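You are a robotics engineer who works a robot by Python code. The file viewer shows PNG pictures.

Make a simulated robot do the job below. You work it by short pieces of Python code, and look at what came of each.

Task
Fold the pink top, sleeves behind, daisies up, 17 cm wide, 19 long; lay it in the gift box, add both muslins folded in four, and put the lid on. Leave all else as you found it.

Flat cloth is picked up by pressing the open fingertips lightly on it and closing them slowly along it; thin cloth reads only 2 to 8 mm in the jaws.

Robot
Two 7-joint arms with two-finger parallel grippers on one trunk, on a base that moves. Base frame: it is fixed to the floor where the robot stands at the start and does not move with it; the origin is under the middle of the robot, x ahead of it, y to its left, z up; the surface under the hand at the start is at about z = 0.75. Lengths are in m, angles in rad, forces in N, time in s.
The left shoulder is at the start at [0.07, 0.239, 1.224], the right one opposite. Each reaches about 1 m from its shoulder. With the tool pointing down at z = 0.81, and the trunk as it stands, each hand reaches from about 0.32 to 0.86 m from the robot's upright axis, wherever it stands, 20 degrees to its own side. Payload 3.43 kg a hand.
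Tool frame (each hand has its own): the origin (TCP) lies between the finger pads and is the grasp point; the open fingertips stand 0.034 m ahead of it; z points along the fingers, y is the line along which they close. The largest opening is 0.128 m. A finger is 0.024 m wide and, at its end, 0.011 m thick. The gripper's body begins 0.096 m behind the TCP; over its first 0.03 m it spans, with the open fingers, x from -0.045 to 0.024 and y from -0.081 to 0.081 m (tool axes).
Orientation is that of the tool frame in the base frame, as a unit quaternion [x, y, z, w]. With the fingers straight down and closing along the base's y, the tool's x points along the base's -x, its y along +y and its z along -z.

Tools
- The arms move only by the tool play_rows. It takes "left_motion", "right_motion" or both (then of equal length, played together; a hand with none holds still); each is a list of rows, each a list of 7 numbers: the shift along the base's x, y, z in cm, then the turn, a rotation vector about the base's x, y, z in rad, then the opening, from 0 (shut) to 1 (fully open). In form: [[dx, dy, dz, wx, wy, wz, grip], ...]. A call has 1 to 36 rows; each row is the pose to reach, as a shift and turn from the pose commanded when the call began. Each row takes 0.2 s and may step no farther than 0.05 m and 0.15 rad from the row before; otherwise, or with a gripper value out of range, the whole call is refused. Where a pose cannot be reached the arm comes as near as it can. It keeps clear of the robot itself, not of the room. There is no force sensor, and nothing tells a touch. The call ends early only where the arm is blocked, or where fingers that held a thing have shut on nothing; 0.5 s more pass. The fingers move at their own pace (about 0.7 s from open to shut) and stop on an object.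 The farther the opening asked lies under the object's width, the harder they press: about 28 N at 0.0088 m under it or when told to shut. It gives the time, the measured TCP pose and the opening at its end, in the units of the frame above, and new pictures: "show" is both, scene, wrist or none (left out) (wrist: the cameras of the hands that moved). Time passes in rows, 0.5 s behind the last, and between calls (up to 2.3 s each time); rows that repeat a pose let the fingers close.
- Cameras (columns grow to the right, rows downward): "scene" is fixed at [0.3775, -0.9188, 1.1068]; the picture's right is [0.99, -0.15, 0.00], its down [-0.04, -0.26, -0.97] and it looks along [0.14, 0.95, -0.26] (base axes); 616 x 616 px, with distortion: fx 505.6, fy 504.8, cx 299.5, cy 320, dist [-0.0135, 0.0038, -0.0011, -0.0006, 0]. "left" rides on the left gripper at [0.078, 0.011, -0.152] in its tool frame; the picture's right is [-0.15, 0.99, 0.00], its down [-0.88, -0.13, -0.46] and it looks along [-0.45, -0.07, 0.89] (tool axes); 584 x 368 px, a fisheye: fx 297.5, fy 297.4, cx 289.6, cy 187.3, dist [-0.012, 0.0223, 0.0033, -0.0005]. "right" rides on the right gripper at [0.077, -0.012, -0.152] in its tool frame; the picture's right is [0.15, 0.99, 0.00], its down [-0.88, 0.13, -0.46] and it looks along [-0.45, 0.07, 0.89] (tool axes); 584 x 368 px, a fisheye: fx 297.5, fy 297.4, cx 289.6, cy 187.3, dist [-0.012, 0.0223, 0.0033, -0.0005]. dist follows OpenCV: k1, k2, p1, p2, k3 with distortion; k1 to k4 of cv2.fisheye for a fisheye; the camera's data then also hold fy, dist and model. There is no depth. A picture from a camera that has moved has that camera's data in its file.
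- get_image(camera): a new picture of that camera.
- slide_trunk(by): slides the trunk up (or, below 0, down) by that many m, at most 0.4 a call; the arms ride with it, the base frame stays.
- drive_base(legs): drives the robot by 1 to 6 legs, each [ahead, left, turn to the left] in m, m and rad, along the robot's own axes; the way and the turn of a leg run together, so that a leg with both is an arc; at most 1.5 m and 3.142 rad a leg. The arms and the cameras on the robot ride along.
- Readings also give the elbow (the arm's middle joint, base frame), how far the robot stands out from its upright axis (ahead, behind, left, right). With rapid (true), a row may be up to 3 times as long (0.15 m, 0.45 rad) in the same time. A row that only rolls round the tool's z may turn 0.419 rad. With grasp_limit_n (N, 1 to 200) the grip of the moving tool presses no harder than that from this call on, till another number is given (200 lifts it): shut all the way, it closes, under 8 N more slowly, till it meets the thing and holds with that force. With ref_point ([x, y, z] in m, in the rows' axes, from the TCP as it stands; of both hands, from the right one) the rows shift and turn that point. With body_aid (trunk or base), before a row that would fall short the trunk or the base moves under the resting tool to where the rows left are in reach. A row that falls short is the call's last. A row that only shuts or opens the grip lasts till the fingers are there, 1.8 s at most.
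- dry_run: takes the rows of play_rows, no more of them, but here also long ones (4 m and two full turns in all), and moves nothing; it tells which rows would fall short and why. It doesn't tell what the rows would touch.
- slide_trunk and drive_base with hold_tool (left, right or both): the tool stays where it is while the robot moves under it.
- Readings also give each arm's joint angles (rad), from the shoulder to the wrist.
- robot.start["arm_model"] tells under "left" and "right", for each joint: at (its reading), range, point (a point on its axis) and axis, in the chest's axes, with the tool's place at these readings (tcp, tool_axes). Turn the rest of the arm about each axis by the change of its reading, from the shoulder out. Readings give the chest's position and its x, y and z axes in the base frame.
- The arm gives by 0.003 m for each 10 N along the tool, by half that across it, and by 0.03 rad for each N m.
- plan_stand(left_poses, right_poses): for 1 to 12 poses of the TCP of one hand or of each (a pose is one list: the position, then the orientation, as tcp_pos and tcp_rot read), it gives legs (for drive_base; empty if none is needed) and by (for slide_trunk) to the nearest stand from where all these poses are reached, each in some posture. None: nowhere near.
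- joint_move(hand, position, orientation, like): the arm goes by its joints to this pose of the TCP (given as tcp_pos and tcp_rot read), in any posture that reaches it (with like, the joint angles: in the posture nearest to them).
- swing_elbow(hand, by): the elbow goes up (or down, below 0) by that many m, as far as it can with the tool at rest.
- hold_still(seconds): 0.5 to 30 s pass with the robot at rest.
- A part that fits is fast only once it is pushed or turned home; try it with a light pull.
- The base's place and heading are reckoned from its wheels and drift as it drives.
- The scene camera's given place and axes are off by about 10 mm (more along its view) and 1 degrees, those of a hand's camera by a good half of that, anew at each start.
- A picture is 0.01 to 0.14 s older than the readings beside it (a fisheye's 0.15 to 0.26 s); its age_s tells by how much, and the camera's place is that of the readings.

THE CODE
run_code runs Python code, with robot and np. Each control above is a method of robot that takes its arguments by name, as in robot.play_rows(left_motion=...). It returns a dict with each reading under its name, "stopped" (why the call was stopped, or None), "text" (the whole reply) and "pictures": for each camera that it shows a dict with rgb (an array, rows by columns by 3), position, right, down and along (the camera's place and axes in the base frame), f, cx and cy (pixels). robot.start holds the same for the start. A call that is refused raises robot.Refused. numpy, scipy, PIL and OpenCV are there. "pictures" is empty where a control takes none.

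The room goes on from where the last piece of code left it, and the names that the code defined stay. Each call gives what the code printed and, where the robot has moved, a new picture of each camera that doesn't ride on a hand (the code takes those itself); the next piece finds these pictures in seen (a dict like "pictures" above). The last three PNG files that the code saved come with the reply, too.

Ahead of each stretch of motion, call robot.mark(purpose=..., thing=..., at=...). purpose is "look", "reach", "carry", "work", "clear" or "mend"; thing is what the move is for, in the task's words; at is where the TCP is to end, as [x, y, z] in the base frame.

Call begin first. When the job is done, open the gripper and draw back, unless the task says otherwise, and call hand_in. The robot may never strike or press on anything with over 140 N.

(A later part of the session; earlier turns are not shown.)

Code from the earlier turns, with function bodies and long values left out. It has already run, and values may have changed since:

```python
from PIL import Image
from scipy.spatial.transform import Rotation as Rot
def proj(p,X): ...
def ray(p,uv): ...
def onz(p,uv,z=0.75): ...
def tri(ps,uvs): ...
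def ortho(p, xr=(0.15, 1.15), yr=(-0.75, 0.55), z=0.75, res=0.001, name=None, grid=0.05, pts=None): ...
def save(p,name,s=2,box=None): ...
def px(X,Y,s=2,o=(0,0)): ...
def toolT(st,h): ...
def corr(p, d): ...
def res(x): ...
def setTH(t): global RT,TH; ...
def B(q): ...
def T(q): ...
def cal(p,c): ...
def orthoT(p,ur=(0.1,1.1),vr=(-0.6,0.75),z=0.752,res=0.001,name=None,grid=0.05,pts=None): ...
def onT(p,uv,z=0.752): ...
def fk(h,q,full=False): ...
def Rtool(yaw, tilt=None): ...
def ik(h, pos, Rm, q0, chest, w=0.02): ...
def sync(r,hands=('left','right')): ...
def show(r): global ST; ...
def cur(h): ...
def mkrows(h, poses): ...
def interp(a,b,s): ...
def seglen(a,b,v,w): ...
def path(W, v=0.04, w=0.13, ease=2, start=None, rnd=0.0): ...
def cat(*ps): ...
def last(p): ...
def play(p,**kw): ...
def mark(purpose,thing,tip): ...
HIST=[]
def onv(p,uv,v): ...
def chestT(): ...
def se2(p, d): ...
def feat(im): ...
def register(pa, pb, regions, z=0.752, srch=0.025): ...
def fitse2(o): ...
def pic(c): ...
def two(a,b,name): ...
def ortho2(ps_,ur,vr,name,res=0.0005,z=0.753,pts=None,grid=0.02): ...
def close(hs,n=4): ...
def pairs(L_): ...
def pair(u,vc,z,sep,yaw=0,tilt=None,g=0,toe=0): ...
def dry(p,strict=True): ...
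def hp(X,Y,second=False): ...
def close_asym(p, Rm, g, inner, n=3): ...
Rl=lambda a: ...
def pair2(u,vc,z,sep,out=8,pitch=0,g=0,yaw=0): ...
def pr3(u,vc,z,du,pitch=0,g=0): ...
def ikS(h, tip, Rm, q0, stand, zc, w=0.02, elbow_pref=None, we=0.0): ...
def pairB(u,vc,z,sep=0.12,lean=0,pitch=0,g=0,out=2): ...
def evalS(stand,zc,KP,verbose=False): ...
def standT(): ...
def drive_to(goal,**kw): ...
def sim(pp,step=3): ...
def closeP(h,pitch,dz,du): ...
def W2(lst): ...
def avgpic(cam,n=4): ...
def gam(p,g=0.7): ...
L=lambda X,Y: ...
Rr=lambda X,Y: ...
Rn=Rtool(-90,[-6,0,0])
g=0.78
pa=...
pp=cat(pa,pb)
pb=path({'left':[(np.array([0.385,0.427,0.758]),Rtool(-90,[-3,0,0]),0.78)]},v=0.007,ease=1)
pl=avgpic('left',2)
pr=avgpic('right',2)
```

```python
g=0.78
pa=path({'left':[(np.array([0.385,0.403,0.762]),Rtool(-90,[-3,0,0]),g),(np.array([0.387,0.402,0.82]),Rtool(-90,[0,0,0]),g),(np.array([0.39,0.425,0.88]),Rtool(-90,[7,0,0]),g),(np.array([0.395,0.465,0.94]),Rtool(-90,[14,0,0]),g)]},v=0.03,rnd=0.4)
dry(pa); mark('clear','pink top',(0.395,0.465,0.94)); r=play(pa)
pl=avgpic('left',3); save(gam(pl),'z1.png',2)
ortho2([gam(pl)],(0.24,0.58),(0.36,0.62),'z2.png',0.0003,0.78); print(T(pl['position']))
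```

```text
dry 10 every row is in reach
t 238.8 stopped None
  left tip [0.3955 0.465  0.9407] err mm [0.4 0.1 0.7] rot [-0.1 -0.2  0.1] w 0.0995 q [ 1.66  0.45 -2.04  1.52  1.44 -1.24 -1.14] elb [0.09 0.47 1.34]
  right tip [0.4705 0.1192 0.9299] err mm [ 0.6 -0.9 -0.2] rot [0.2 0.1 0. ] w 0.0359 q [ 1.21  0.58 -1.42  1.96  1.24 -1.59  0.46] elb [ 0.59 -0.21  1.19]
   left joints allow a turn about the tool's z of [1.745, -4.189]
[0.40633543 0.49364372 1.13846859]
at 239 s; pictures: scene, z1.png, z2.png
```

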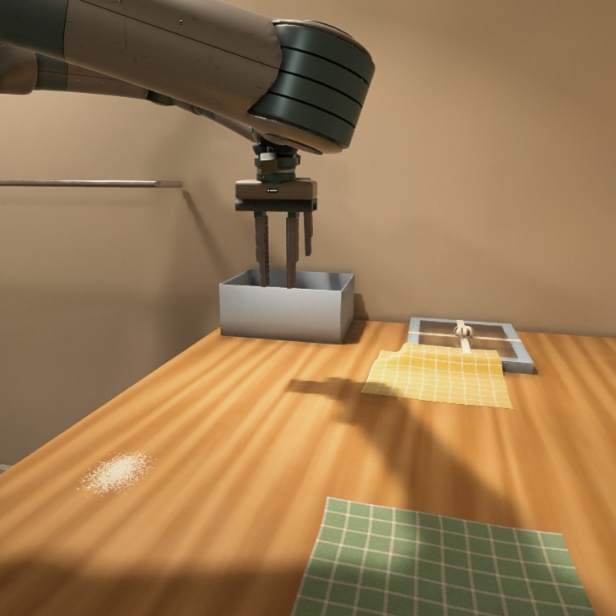

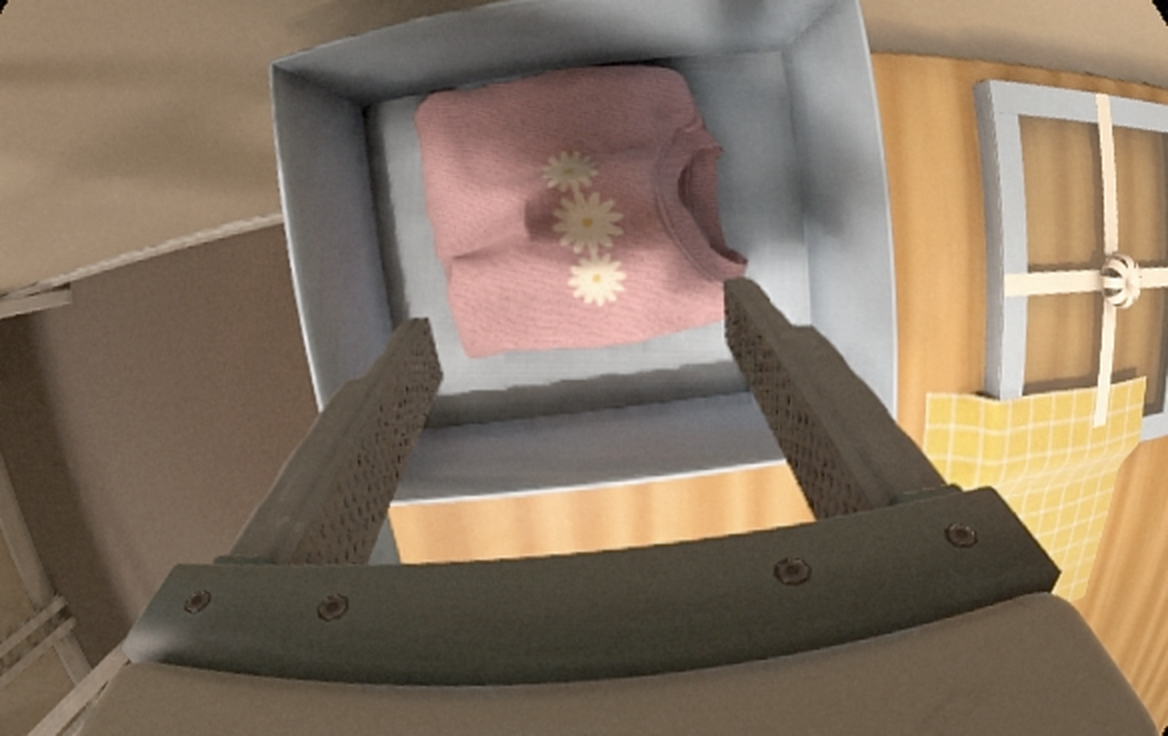

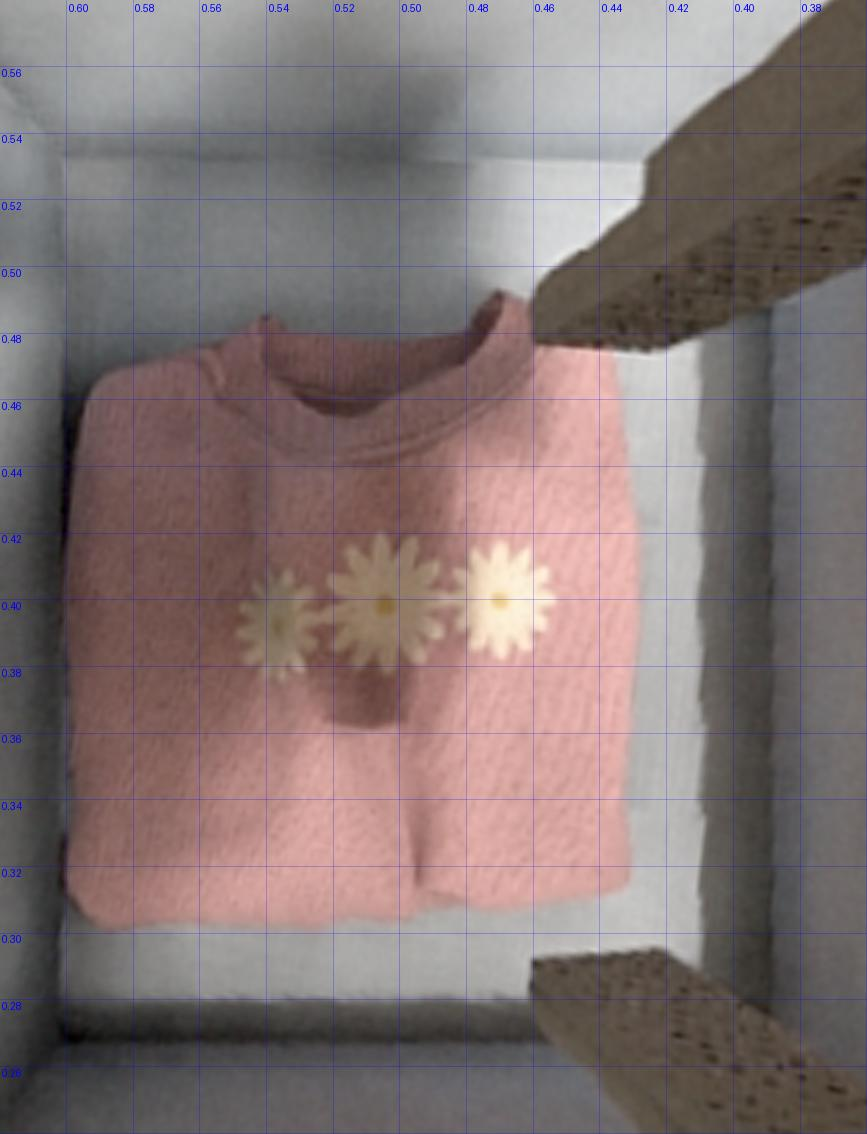

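```python
print(r['text'])
am=robot.start['arm_model']['left']
print(am)
print(len(HIST),[type(x[0]) for x in HIST if not isinstance(x[0],str)])
HIST[:]=[x for x in HIST if isinstance(x[0],str)]
```

```text
time: 238.8
left_tcp_pos: [0.5392, 0.2727, 0.9737]
left_tcp_rot: [0.824, 0.554, 0.101, -0.066]
left_gripper_width: 0.0995
left_joint angles: [1.663, 0.45, -2.039, 1.522, 1.438, -1.237, -1.136]
left_elbow: [0.261, 0.401, 1.341]
right_tcp_pos: [0.4799, -0.07, 0.9638]
right_tcp_rot: [-0.557, 0.83, 0.016, 0.023]
right_gripper_width: 0.0359
right_joint angles: [1.206, 0.578, -1.417, 1.965, 1.241, -1.59, 0.464]
right_elbow: [0.465, -0.422, 1.189]
left joints allow a turn about the tool's z of: [1.745, -4.189]
trunk travel left (down, up): [-0.798, 0.142]
robot x, y, heading: [-0.0725, -0.1177, 0.29]
stands out: [0.76, 0.3, 0.48, 0.52]
chest position: [-0.0646, -0.116, 1.3182]
chest axes: [[0.9566, 0.2914, -0.0046], [-0.2914, 0.9566, 0.0], [0.0044, 0.0013, 1.0]]
{'at': [0.89396, 0.54297, -0.62971, 1.5598, 0.92363, -2.01568, 0.58556], 'range': [[-1.15192, 2.96706], [-0.40143, 2.56563], [-2.56563, 2.56563], [0.03491, 2.51327], [-2.86234, 2.86234], [-2.00713, 2.00713], [-3.00197, 3.00197]], 'point': [[0.0645, 0.1635, 0.0006], [0.0645, 0.2397, 0.0006], [0.1506, 0.3061, -0.0679], [0.3757, 0.4445, -0.2134], [0.4779, 0.4079, -0.1839], [0.6493, 0.2938, -0.0839], [0.6498, 0.2938, -0.1389]], 'axis': [[0.0, -1.0, 0.0002], [0.6228, 0.0002, 0.7824], [-0.6699, -0.5166, 0.5333], [-0.0401, -0.6921, -0.7207], [-0.7487, 0.4984, -0.437], [-0.5521, -0.8338, -0.0051], [-0.009, -0.0002, 1.0]], 'slides': [False, False, False, False, False, False, False], 'tcp': [0.6514, 0.2939, -0.3199], 'tool_axes': [[-1.0, -0.0008, -0.009], [-0.0008, 1.0, 0.0002], [0.009, 0.0002, -1.0]]}
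152 [<class 'dict'>]
at 239 s; pictures: none, as the robot has not moved
```

```python
c_=[]
for i,(c,p,st) in enumerate(HIST):
    if c=='scene': continue
    x,y,hd=st['robot x, y, heading']; d=np.array([x,y,0.72])-p['position']; d/=np.linalg.norm(d)
    a=np.degrees(np.arctan2(d@p['right'],d@p['along'])); b=np.degrees(np.arctan2(d@p['down'],d@p['along']))
    if d@p['along']>0 and abs(a)<65 and -45<b<25: c_.append((round(abs(a)+abs(b)),i,c,round(a),round(b),st['time']))
print(sorted(c_)[:20])
ii=[x[1] for x in sorted(c_)]
sel=[]
for i in ii:
    if all(abs(HIST[i][2]['time']-HIST[j][2]['time'])>1 or HIST[i][0]!=HIST[j][0] for j in sel): sel.append(i)
sel=sel[:6]; print(sel)
ims=[gam(HIST[i][1],0.55)['rgb'] for i in sel]
while len(ims)<6: ims.append(ims[0]*0)
Image.fromarray(np.vstack([np.hstack(ims[k:k+2]) for k in (0,2,4)])).save('z1.png')
```

```text
[(39, 15, 'right', 34, 5, 29.2), (40, 14, 'left', -31, 9, 29.2), (51, 68, 'right', 50, 1, 120.2), (52, 86, 'right', 51, 1, 159.0), (53, 71, 'right', 52, 2, 124.9), (54, 75, 'right', 53, 1, 134.7), (54, 89, 'right', 53, 1, 168.1), (59, 67, 'left', -46, 13, 120.2), (59, 85, 'left', -46, 13, 159.0), (60, 70, 'left', -48, 13, 124.9), (61, 74, 'left', -48, 13, 134.7), (62, 88, 'left', -48, 14, 168.1), (62, 98, 'right', 59, 3, 179.4), (65, 73, 'right', 57, 8, 126.9), (71, 97, 'left', -55, 16, 179.4), (78, 5, 'right', 57, 21, 11.4), (79, 11, 'left', -61, 18, 25.2), (82, 12, 'right', 59, 24, 25.2), (82, 91, 'left', -62, 20, 172.2), (83, 6, 'left', -64, 19, 15.6)]
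[15, 14, 68, 86, 71, 75]
at 239 s; pictures: z1.png
```

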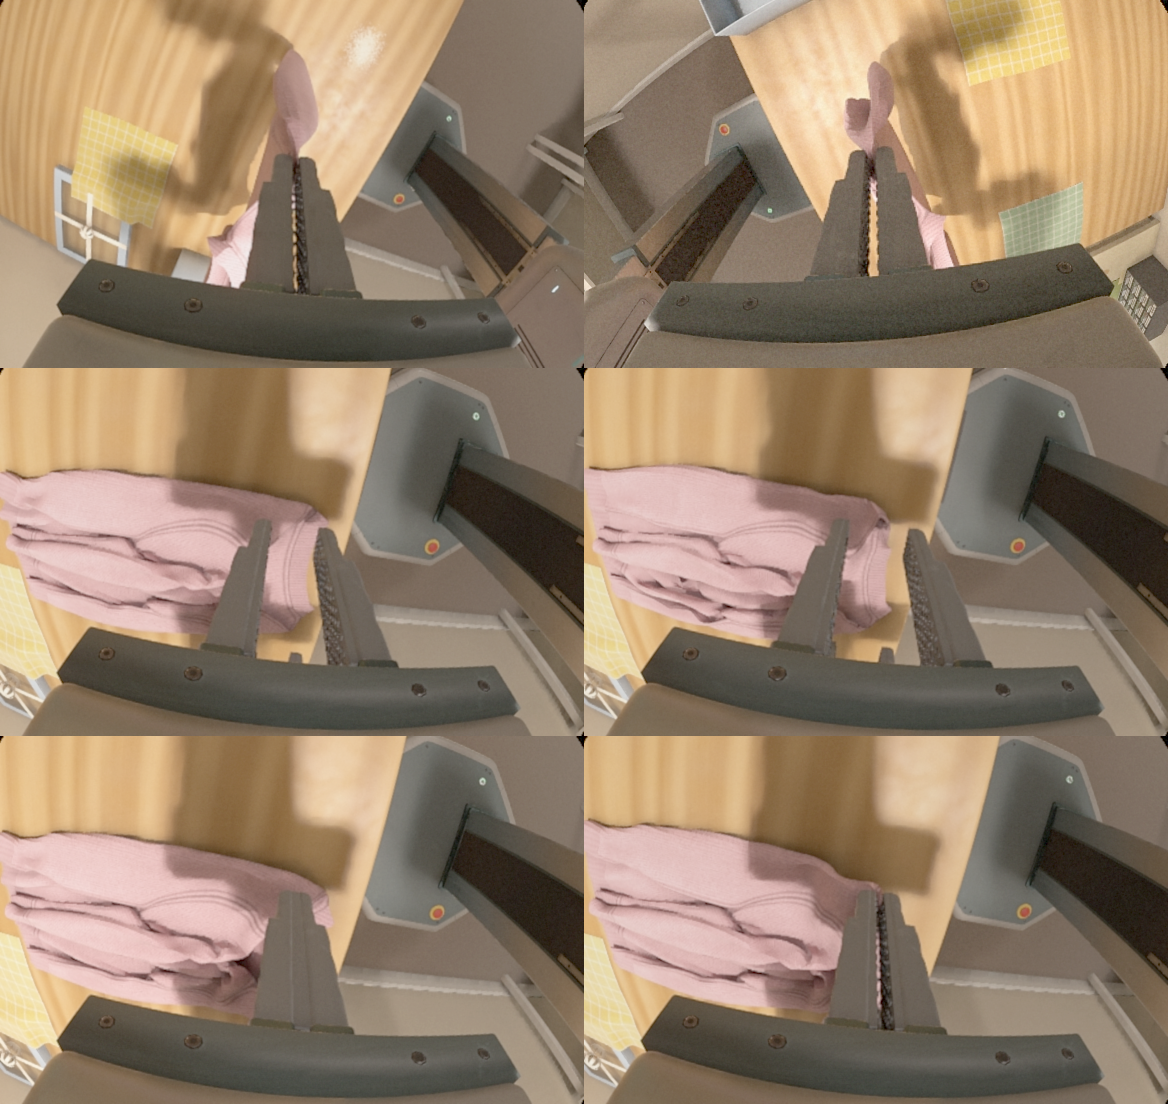

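```python
a=cal(HIST[15][1],'right'); b=cal(HIST[14][1],'left'); st=HIST[15][2]
print(st['robot x, y, heading'],st['chest position'])
Image.fromarray(np.hstack([np.array(Image.fromarray(gam(a,.5)['rgb']).crop((384,100,584,368)).resize((700,938),Image.LANCZOS)),np.array(Image.fromarray(gam(b,.5)['rgb']).crop((0,100,200,368)).resize((700,938),Image.LANCZOS))])).save('z1.png')
ps=avgpic('scene',2); pr=avgpic('right',2)
ortho2([ps],(0.56,0.96),(-0.50,0.40),'z2.png',0.0007,0.751)
```

```text
[-0.1008, 0.0446, -0.413] [-0.0964, 0.0416, 1.248]
at 239 s; pictures: z1.png, z2.png
```

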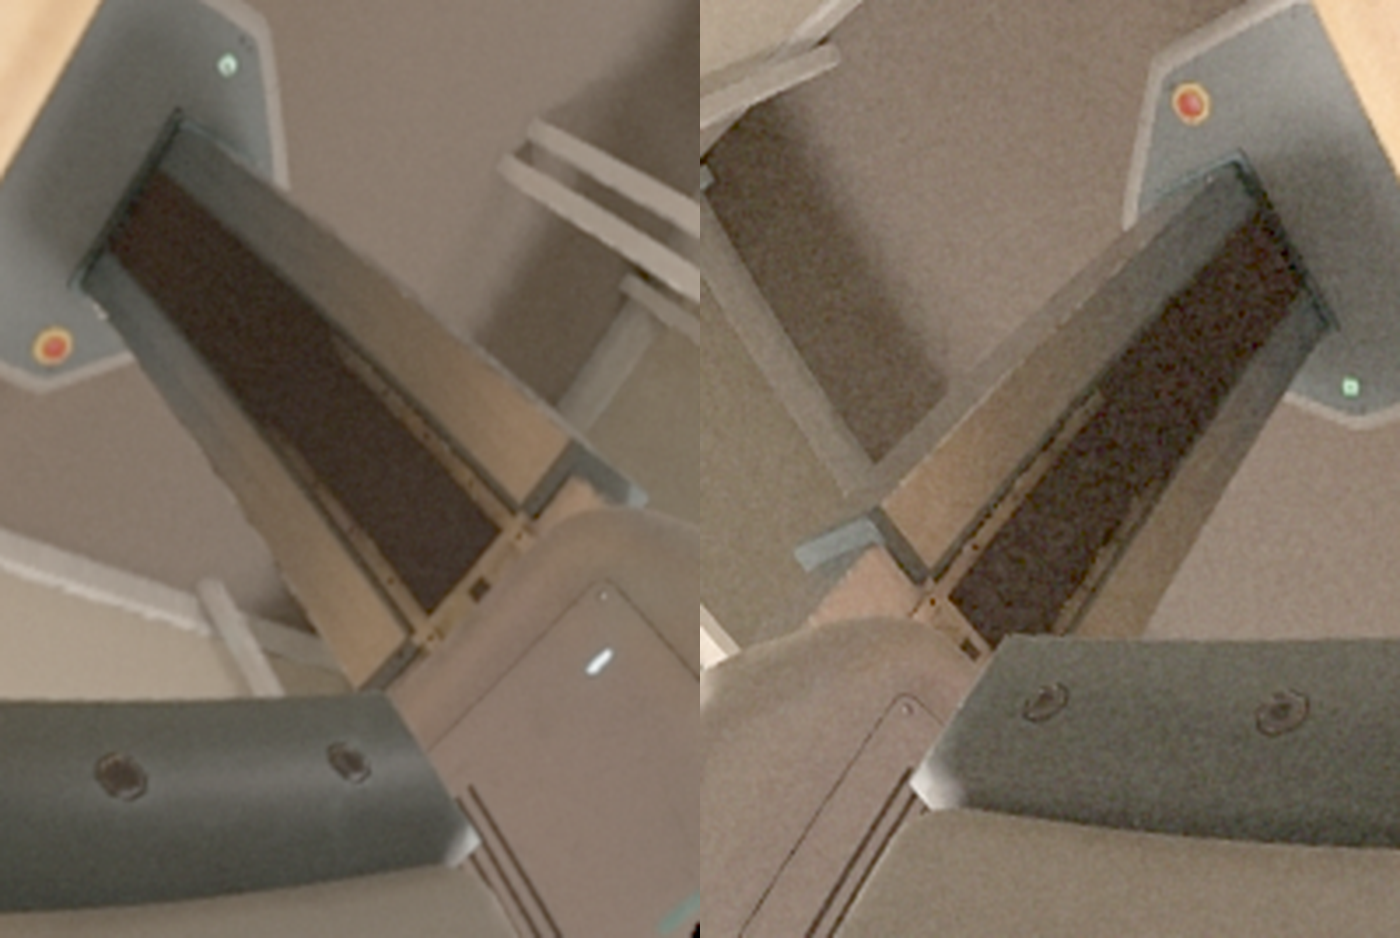

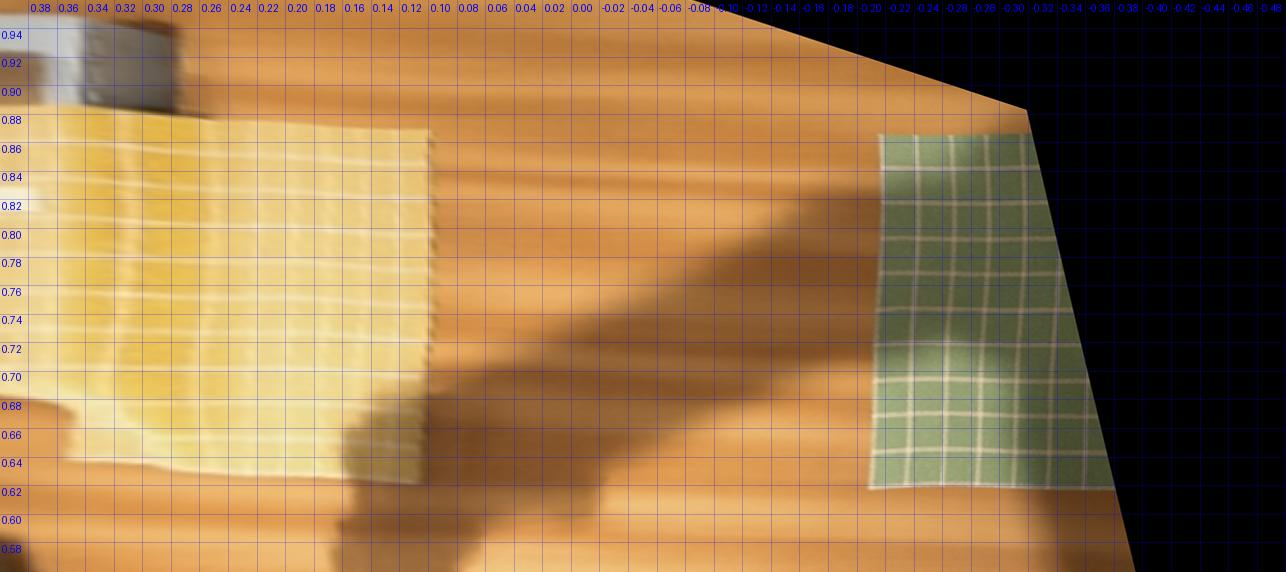

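```python
x,y,hd=st['robot x, y, heading']; Rz=Rot.from_euler('z',hd).as_matrix()
A=lambda X,Y:px(X,Y,3.5,(384,100)); Bb=lambda X,Y:px(X-700,Y,3.5,(0,100))
for n,p1,p2_ in [('carriage',(480,587),(970,648)),('car L',(432,637),(932,603)),('col base L',(78,285),(1242,153)),('col base R',(178,110),(1336,325)),('button',(53,346),(1191,103))]:
    X,e=tri([a,b],[A(*p1),Bb(*p2_)]); print(n,(Rz.T@(X-[x,y,0])).round(3),e)
# chest panel screws (symmetric pair): intersect each ray with the mirror image of the other
o1=Rz.T@(a['position']-[x,y,0]); d1=Rz.T@ray(a,A(604,595))[0]; o2=Rz.T@(b['position']-[x,y,0]); d2=Rz.T@ray(b,Bb(907,708))[0]
print(o1.round(3),d1.round(3),o2.round(3),d2.round(3))
for xx in (0.08,0.12,0.16): print((o1+d1*(xx-o1[0])/d1[0]).round(3),(o2+d2*(xx-o2[0])/d2[0]).round(3))
d3=Rz.T@ray(a,A(570,515))[0]
for xx in (0.04,0.08,0.12,0.16): print('edge',(o1+d3*(xx-o1[0])/d3[0]).round(3))
def PP(uL,vL,uR,vR,zL,zR=None,oL=0,oR=0): return ((np.array([uL,vL,zL]),Rtool(-90,[oL,0,0]),0.28),(np.array([uR,vR,zR or zL]),Rtool(90,[oR,0,0]),0.28))
KP=[PP(0.742,-0.245,0.742,-0.415,0.85,oL=-4),PP(0.742,-0.245,0.742,-0.415,0.75,oL=-4),PP(0.70,-0.2,0.70,-0.37,0.89,oL=-4),PP(0.58,-0.15,0.58,-0.32,0.76,oL=-4),PP(0.75,0.307,0.75,0.143,0.85,oR=4),PP(0.75,0.307,0.75,0.143,0.772,0.75,oR=4),PP(0.7,0.24,0.7,0.08,0.89),PP(0.58,0.22,0.58,0.05,0.76)]
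for s in [(0.13,-0.01,-6),(0.16,0.0,-6),(0.15,-0.01,-4)]:
    for zc in (1.318,1.25,1.2): evalS(s,zc,KP)
```

```text
carriage [-0.071  0.001  0.93 ] [0.0014, 0.0014]
car L [-0.06   0.047  0.935] [0.0023, 0.0023]
col base L [-0.072  0.124  0.245] [0.0002, 0.0002]
col base R [-0.073 -0.121  0.238] [0.0048, 0.0048]
button [-0.091  0.207  0.254] [0.005, 0.005]
[ 0.598 -0.151  1.317] [-0.899  0.124 -0.419] [0.584 0.251 1.322] [-0.855 -0.31  -0.416]
[ 0.08  -0.08   1.076] [0.08  0.068 1.076]
[ 0.12  -0.085  1.094] [0.12  0.083 1.096]
[ 0.16  -0.091  1.113] [0.16  0.097 1.115]
edge [ 0.04  -0.09   1.008]
edge [ 0.08  -0.094  1.03 ]
edge [ 0.12  -0.099  1.053]
edge [ 0.16  -0.103  1.075]
(0.13, -0.01, -6) 1.318 L elbow v [0.07 0.04 0.14 0.19 0.52 0.5  0.51 0.51] min q4 0.64 0.59 err 0.0 0.001 R q2 -0.36 q7 -0.73 -0.06
(0.13, -0.01, -6) 1.25 L elbow v [0.08 0.06 0.14 0.17 0.53 0.51 0.52 0.52] min q4 0.86 0.83 err 0.0 0.0 R q2 -0.28 q7 -0.69 0.0
(0.13, -0.01, -6) 1.2 L elbow v [0.08 0.07 0.14 0.18 0.53 0.52 0.52 0.53] min q4 0.97 0.93 err 0.0 0.0 R q2 -0.25 q7 -0.7 0.03
(0.16, 0.0, -6) 1.318 L elbow v [0.08 0.05 0.14 0.18 0.54 0.52 0.52 0.52] min q4 0.78 0.85 err 0.0 0.0 R q2 -0.25 q7 -0.62 -0.03
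(0.16, 0.0, -6) 1.25 L elbow v [0.09 0.07 0.14 0.17 0.54 0.53 0.53 0.52] min q4 0.97 1.03 err 0.0 0.0 R q2 -0.2 q7 -0.6 0.05
(0.16, 0.0, -6) 1.2 L elbow v [0.09 0.08 0.15 0.17 0.55 0.54 0.53 0.53] min q4 1.07 1.12 err 0.0 0.0 R q2 -0.18 q7 -0.61 0.11
(0.15, -0.01, -4) 1.318 L elbow v [0.07 0.05 0.15 0.19 0.53 0.51 0.52 0.52] min q4 0.71 0.81 err 0.0 0.0 R q2 -0.25 q7 -0.71 -0.02
(0.15, -0.01, -4) 1.25 L elbow v [0.08 0.06 0.14 0.17 0.53 0.52 0.52 0.52] min q4 0.91 1.0 err 0.0 0.0 R q2 -0.2 q7 -0.66 0.05
(0.15, -0.01, -4) 1.2 L elbow v [0.09 0.07 0.15 0.17 0.54 0.53 0.53 0.53] min q4 1.01 1.09 err 0.0 0.0 R q2 -0.17 q7 -0.66 0.11
at 239 s; pictures: none, as the robot has not moved
```

```python
KG=[PP(0.742,-0.245,0.742,-0.415,0.85,oL=-4),PP(0.742,-0.245,0.742,-0.415,0.75,oL=-4),PP(0.70,-0.2,0.70,-0.37,0.89,oL=-4),PP(0.58,-0.15,0.58,-0.32,0.76,oL=-4)]
for zc in (1.318,1.25): evalS((0.11,-0.02,-10),zc,KG)
mark('reach','green muslin',(0.742,-0.33,0.75))
r=drive_to((0.11,-0.02,-10))
pl=pic('left'); pr=pic('right'); two(pl,pr,'z1.png')
```

```text
(0.11, -0.02, -10) 1.318 L elbow v [0.07 0.03 0.13 0.17] min q4 0.71 1.08 err 0.0 0.0 R q2 0.53 q7 -0.46 -0.6
(0.11, -0.02, -10) 1.25 L elbow v [0.08 0.06 0.14 0.17] min q4 0.92 1.23 err 0.0 0.0 R q2 0.59 q7 -0.34 -0.56
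t 241.6 stopped None
  left tip [0.8408 0.0289 0.9411] err mm [ 439.3 -432.9    1.1] rot [ -0.2  -0.1 -51.4] w 0.0995 q [ 1.66  0.45 -2.04  1.52  1.44 -1.24 -1.13] elb [0.65 0.27 1.34]
  right tip [ 0.6174 -0.2456  0.9302] err mm [ 1.459e+02 -3.651e+02  1.000e-01] rot [  0.2  -0.1 -51.2] w 0.0359 q [ 1.21  0.58 -1.42  1.96  1.24 -1.59  0.47] elb [ 0.43 -0.55  1.19]
stand [  0.114  -0.023 -12.02 ]
at 242 s; pictures: scene, z1.png
```

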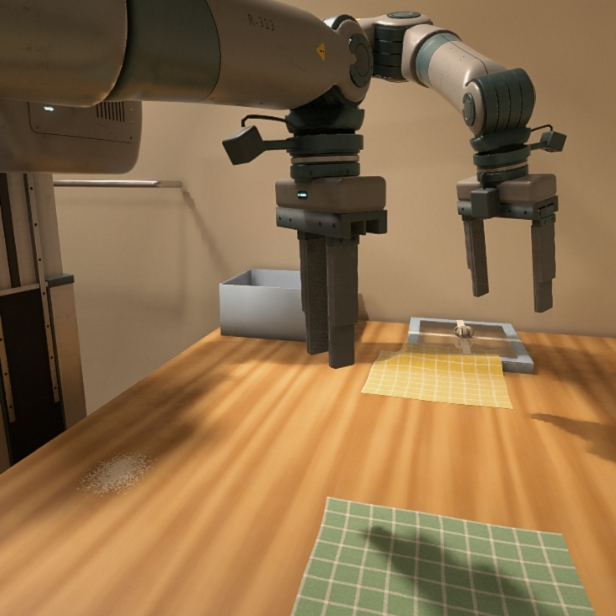

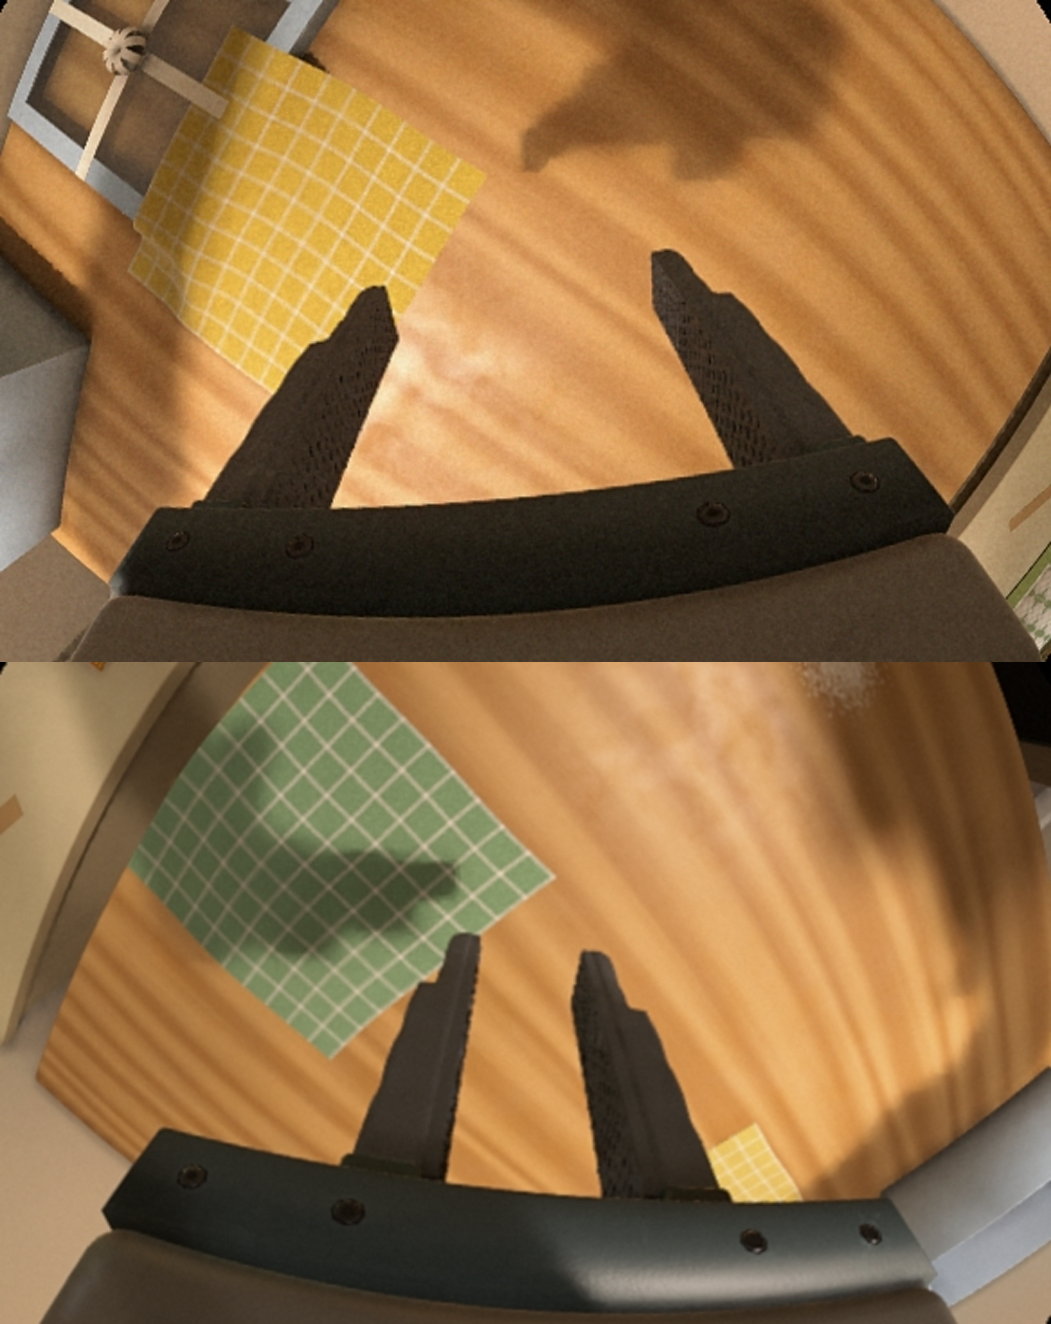

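```python
ortho2([pr],(0.56,0.92),(-0.52,-0.15),'z1.png',0.0004,0.752)
ortho2([pl],(0.56,0.96),(0.04,0.44),'z2.png',0.0004,0.752)
print([onT(pr,hp(X,Y,True),0.752)[0].round(4) for X,Y in [(555,877),(331,1059),(129,866),(762,1123)]])
print([onT(pl,hp(X,Y,False),0.752)[0].round(4) for X,Y in [(486,175),(128,272)]])
```

```text
[array([ 0.6158, -0.2186,  0.752 ]), array([ 0.8627, -0.2312,  0.752 ]), array([ 0.8508, -0.4759,  0.752 ]), array([0.6215, 0.1017, 0.752 ])]
[array([0.8739, 0.087 , 0.752 ]), array([0.6477, 0.3429, 0.752 ])]
at 242 s; pictures: z1.png, z2.png
```

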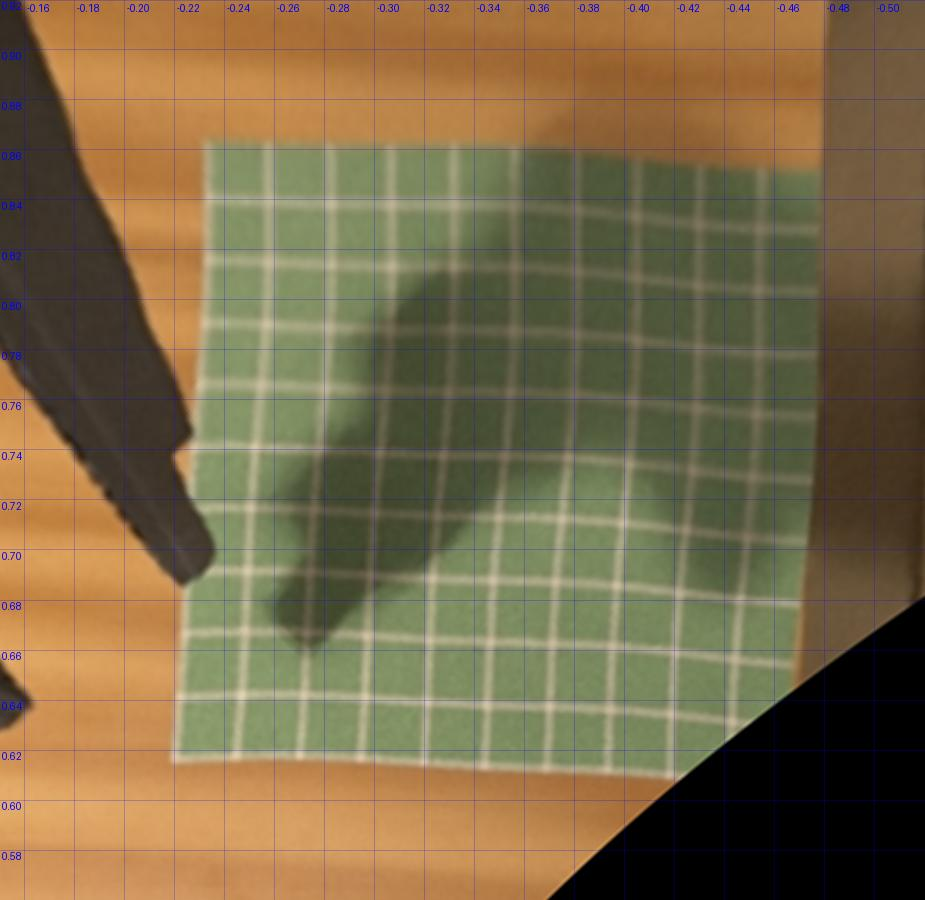

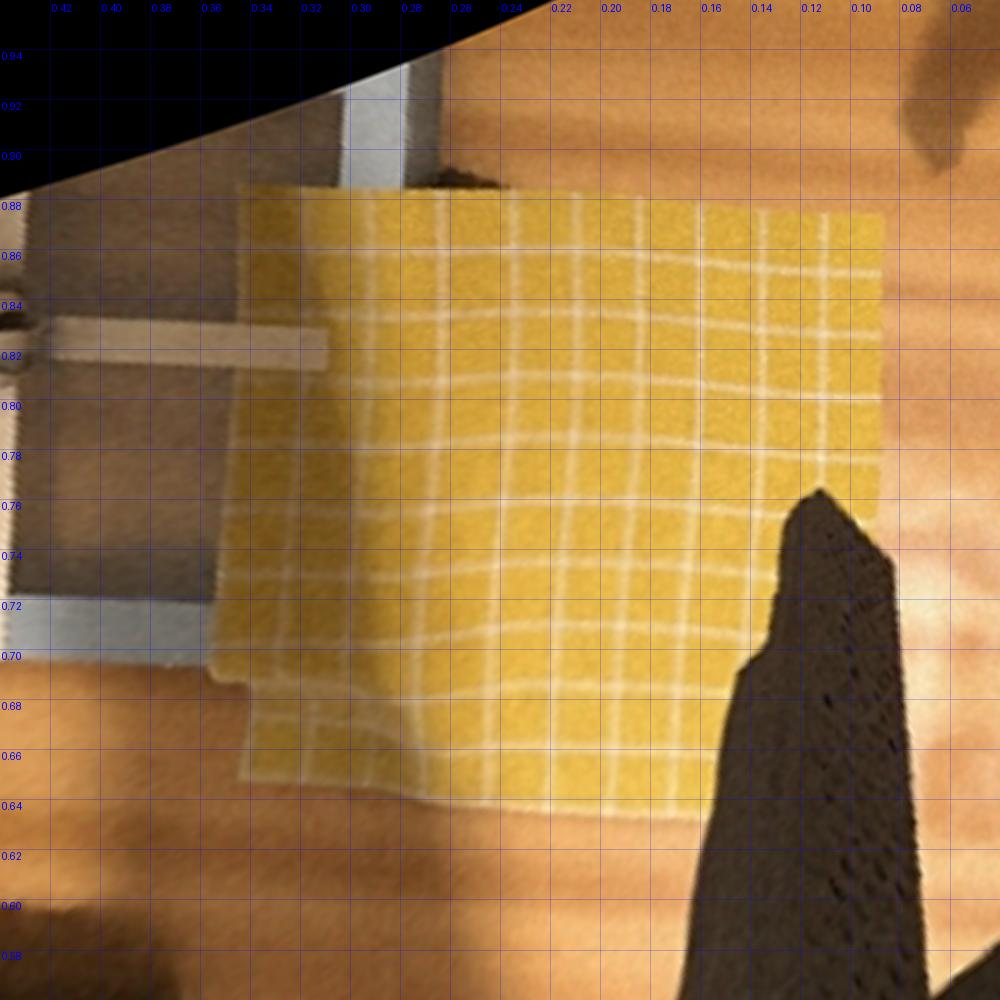

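```python
def RL(yaw,lean=0,pitch=0):  # yaw of the pair about z, lean about its u axis, pitch about its v axis
    return Rot.from_euler('z',yaw,degrees=True).as_matrix()@Rot.from_euler('y',pitch,degrees=True).as_matrix()@Rtool(-90,[lean,0,0])
def RR(yaw,lean=0,pitch=0):
    return Rot.from_euler('z',yaw,degrees=True).as_matrix()@Rot.from_euler('y',pitch,degrees=True).as_matrix()@Rtool(90,[lean,0,0])
G0=0.27
hl=(np.array([0.739,-0.262,0.80]),RL(-2,-2),G0); hr=(np.array([0.731,-0.438,0.80]),RR(-4,0),G0)
pp=path({'left':[(np.array([0.77,-0.16,0.88]),RL(-15,1),0.4),hl],'right':[(np.array([0.70,-0.39,0.88]),RR(-17,1),G0),hr]},v=0.045,rnd=1.0)
sim(pp,2); dry(pp)
mark('reach','green muslin',(0.735,-0.35,0.75)); r=play(pp)
pl=avgpic('left',2); pr=avgpic('right',2); two(pl,pr,'z1.png')
ortho2([pl,pr],(0.58,0.89),(-0.50,-0.20),'z2.png',0.0004,0.752,grid=0.02)
```

```text
left q end [ 1.31 -0.13 -1.92  0.86  1.59 -1.13 -0.37] q4 0.86 1.49 elbow min [0.61 0.03 1.2 ] max [0.66 0.26 1.33] err 0.0
right q end [ 1.15  0.58 -1.51  1.2   1.3  -1.29 -1.06] q4 1.2 1.93 elbow min [ 0.41 -0.57  1.17] max [ 0.43 -0.55  1.2 ] err 0.0
dry 11 every row is in reach
t 245.4 stopped None
  left tip [ 0.7391 -0.2619  0.8002] err mm [0.2 0.1 0.2] rot [-0.1  0.1  0.3] w 0.0336 q [ 1.32 -0.11 -1.91  0.91  1.57 -1.14 -0.33] elb [0.61 0.04 1.2 ]
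  right tip [ 0.7314 -0.438   0.7995] err mm [ 0.4 -0.  -0.5] rot [ 0.1  0.1 -0.2] w 0.0359 q [ 1.15  0.58 -1.5   1.22  1.29 -1.31 -1.05] elb [ 0.42 -0.55  1.17]
   left joints allow a turn about the tool's z of [2.618, -3.316]
   right joints allow a turn about the tool's z of [4.189, -1.92]
at 245 s; pictures: scene, z1.png, z2.png
```

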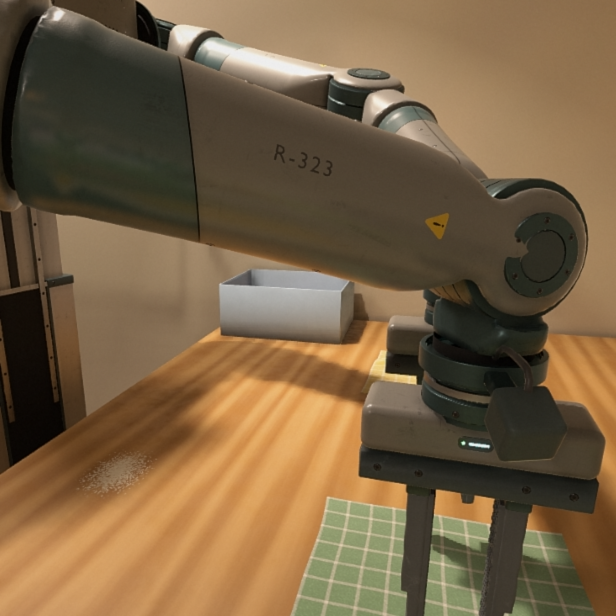

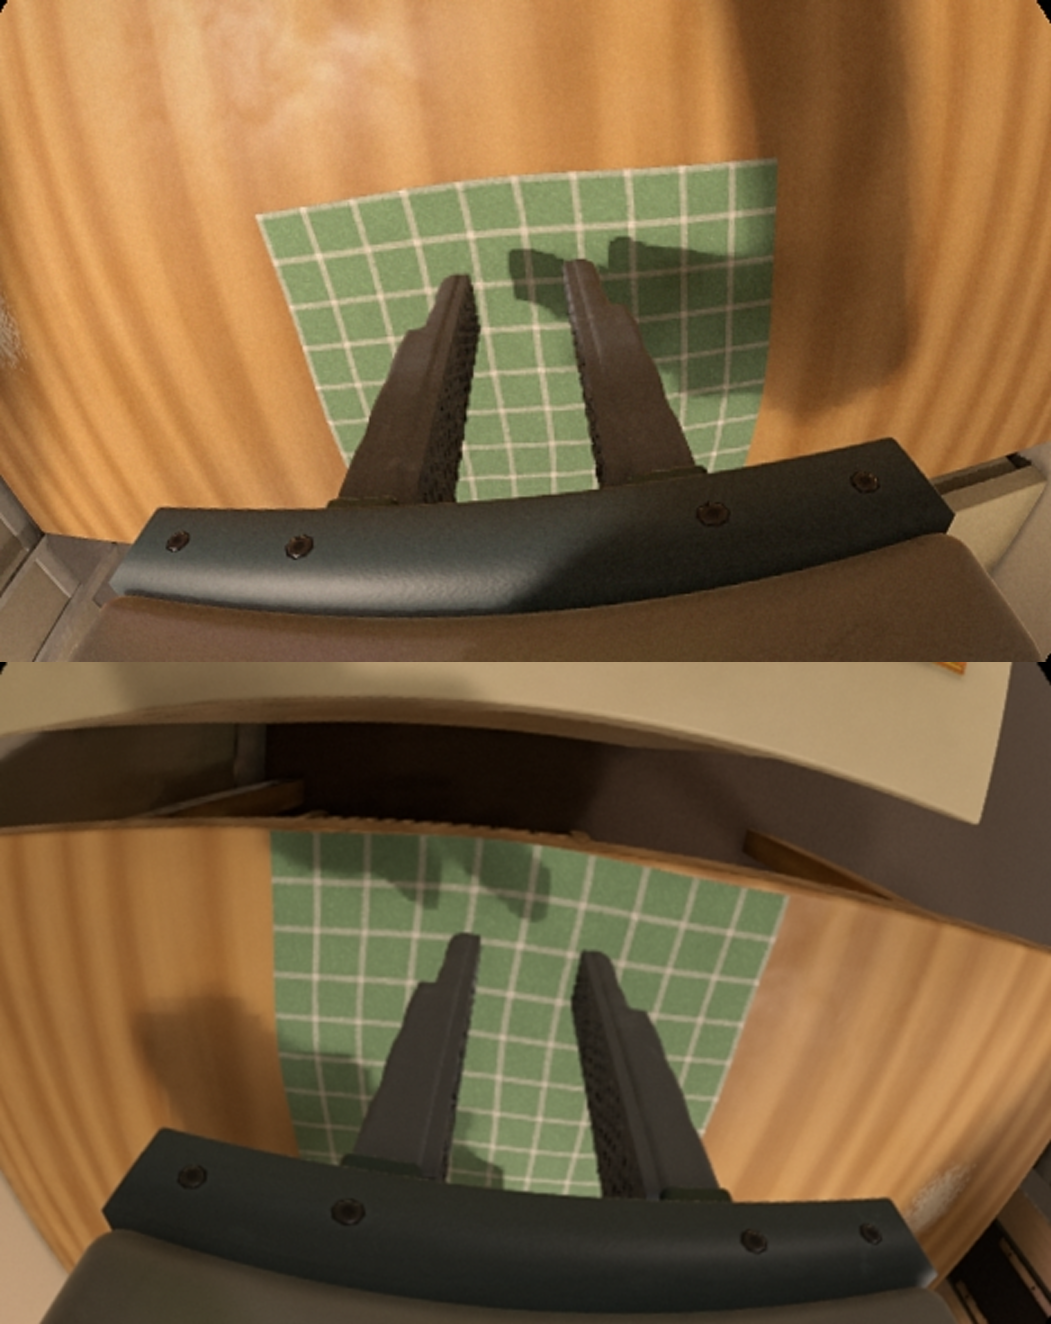

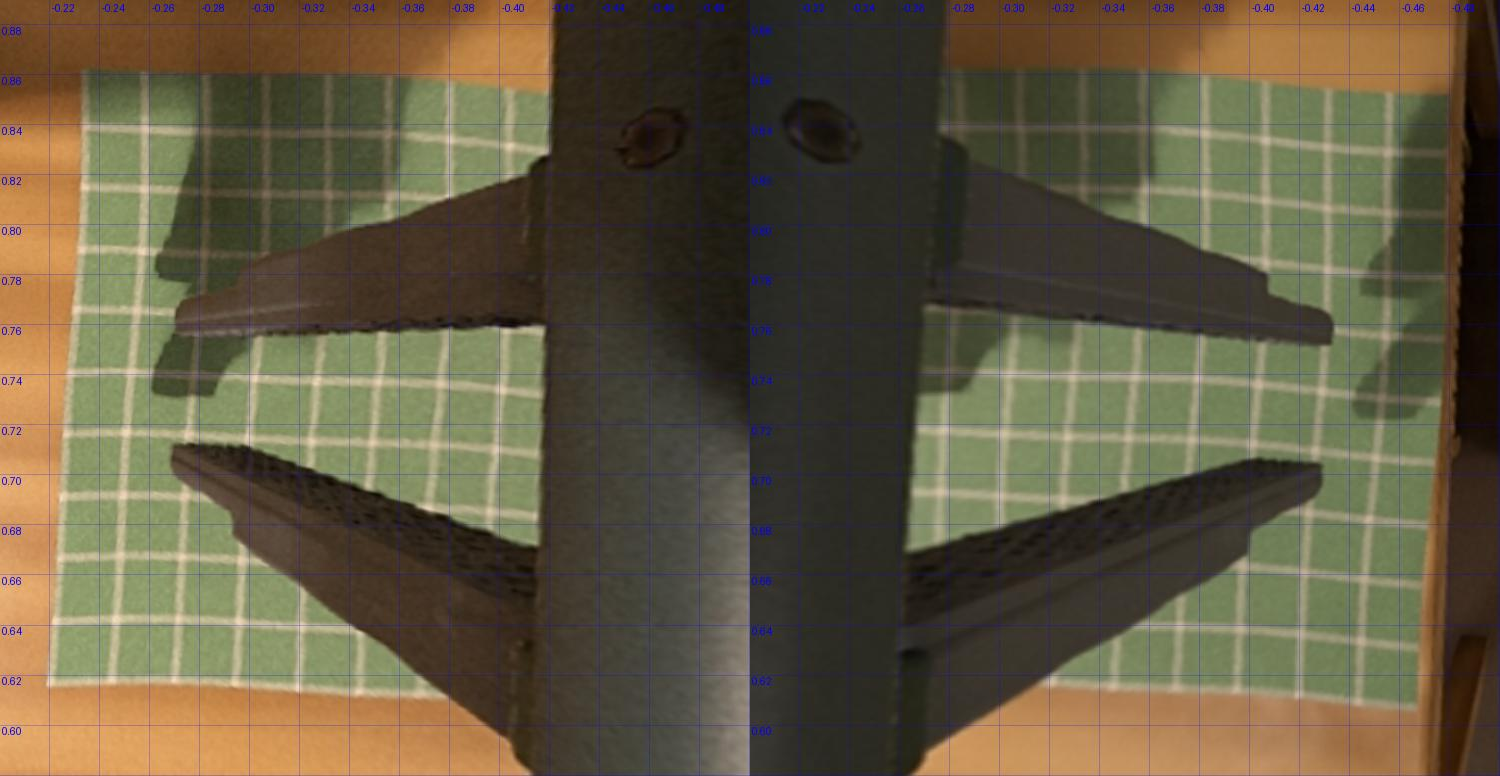

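```python
gl=(np.array([0.7385,-0.262,0.7497]),RL(-2,-1),G0); gr=(np.array([0.7305,-0.438,0.7497]),RR(-4,0),G0)
pa=path({'left':[gl],'right':[gr]},v=0.025)
dry(pa); r=play(pa)
mark('work','green muslin',(0.735,-0.35,0.79))
pc=close(['left','right'],4)
up=lambda q,d:(q[0]+np.asarray(d,float),q[1],0.0)
pu=path({'left':[up(gl,(0,0.004,0.04))],'right':[up(gr,(0,0.004,0.04))]},v=0.025,start={h:pc[h][-1] for h in pc})
r=play(cat(pc,pu))
pl=avgpic('left',2); pr=avgpic('right',2); two(pl,pr,'z1.png')
```

```text
dry 5 every row is in reach
t 247.4 stopped None
  left tip [ 0.7389 -0.2627  0.7513] err mm [ 0.4 -0.7  1.6] rot [0.1 0.1 0.3] w 0.0336 q [ 1.22 -0.18 -1.91  0.71  1.54 -1.12 -0.43] elb [0.59 0.01 1.17]
  right tip [ 0.7303 -0.4379  0.7506] err mm [-0.2 -0.   0.9] rot [ 0.2  0.  -0.2] w 0.0349 q [ 1.09  0.54 -1.49  1.11  1.27 -1.23 -1.1 ] elb [ 0.42 -0.53  1.14]
   left joints allow a turn about the tool's z of [2.443, -3.491]
   right joints allow a turn about the tool's z of [4.189, -1.92]
t 255.9 stopped None
  left tip [ 0.739  -0.258   0.7897] err mm [ 0.4 -0.   0. ] rot [ 0.  -0.   0.3] w 0.0019 q [ 1.31 -0.12 -1.92  0.88  1.57 -1.14 -0.34] elb [0.61 0.03 1.2 ]
  right tip [ 0.7302 -0.4342  0.7892] err mm [-0.3 -0.2 -0.5] rot [ 0.1 -0.1 -0.1] w 0.0019 q [ 1.15  0.58 -1.51  1.22  1.29 -1.29 -1.04] elb [ 0.42 -0.55  1.16]
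   left joints allow a turn about the tool's z of [2.618, -3.316]
   right joints allow a turn about the tool's z of [4.189, -1.92]
at 256 s; pictures: scene, z1.png
```

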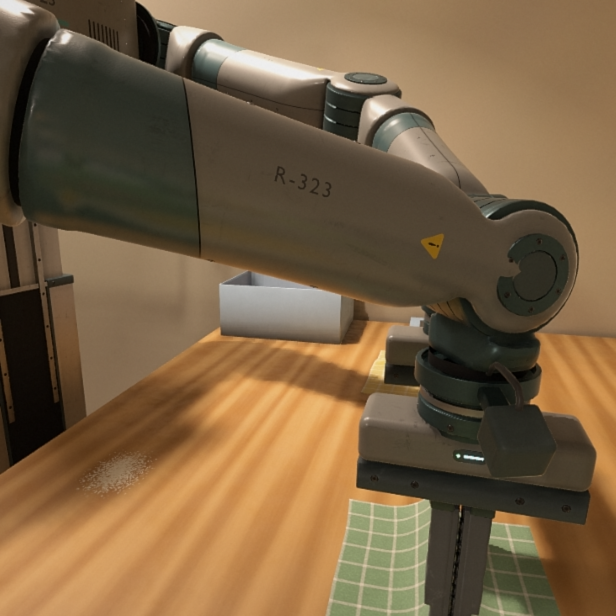

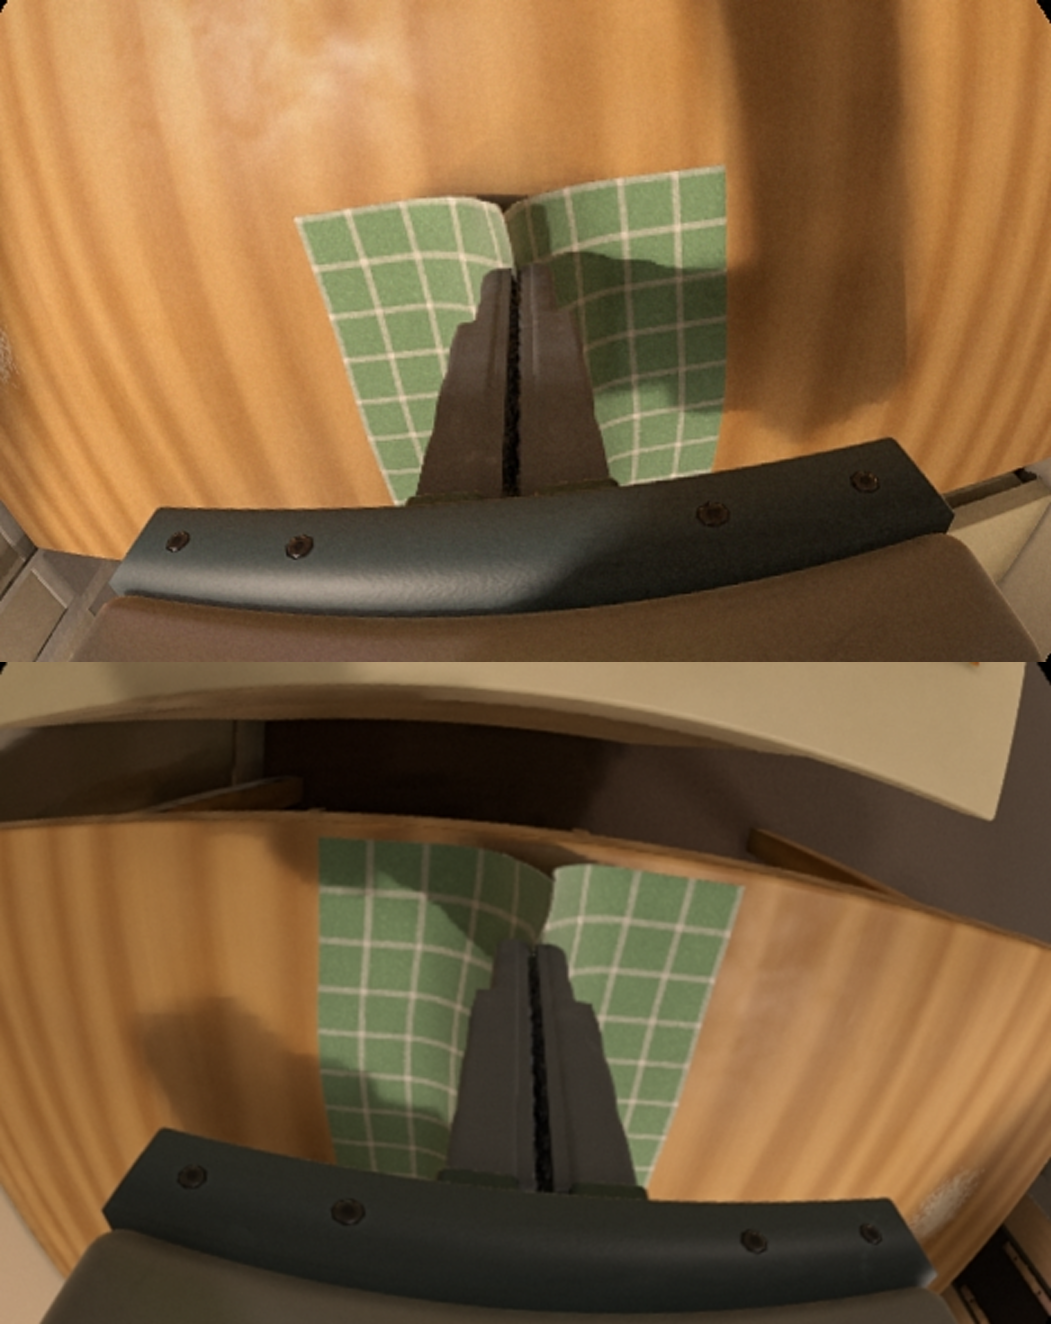

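```python
SEPG=0.176
def pairG(u,vc,z,pitch=0,g=0.0,sep=None,yaw=0,lean=0):
    sep=sep or SEPG; d=np.array([-np.sin(np.radians(yaw)),np.cos(np.radians(yaw)),0])*sep/2; c=np.array([u,vc,z])
    return (c+d,RL(yaw,lean,pitch),g),(c-d,RR(yaw,lean,pitch),g)
pp=path(W2([pairG(0.733,-0.325,0.85,yaw=-2),pairG(0.73,-0.265,0.888)]),v=0.03,rnd=0.7)
dry(pp); mark('work','green muslin',(0.61,-0.25,0.757)); r=play(pp)
pl=avgpic('left',2); pr=avgpic('right',2); two(pl,pr,'z1.png')
```

```text
dry 7 every row is in reach
t 257.9 stopped None
  left tip [ 0.7303 -0.177   0.8877] err mm [ 0.5  0.  -0.3] rot [-0.1  0.2 -0.1] w 0.0019 q [ 1.5   0.14 -1.9   1.36  1.57 -1.22 -0.13] elb [0.65 0.14 1.28]
  right tip [ 0.7299 -0.3529  0.8879] err mm [-0.1  0.1 -0.1] rot [ 0.1  0.1 -0.3] w 0.0019 q [ 1.27  0.55 -1.5   1.44  1.33 -1.45 -0.88] elb [ 0.45 -0.54  1.21]
   left joints allow a turn about the tool's z of [2.793, -3.142]
   right joints allow a turn about the tool's z of [4.014, -2.094]
at 258 s; pictures: scene, z1.png
```

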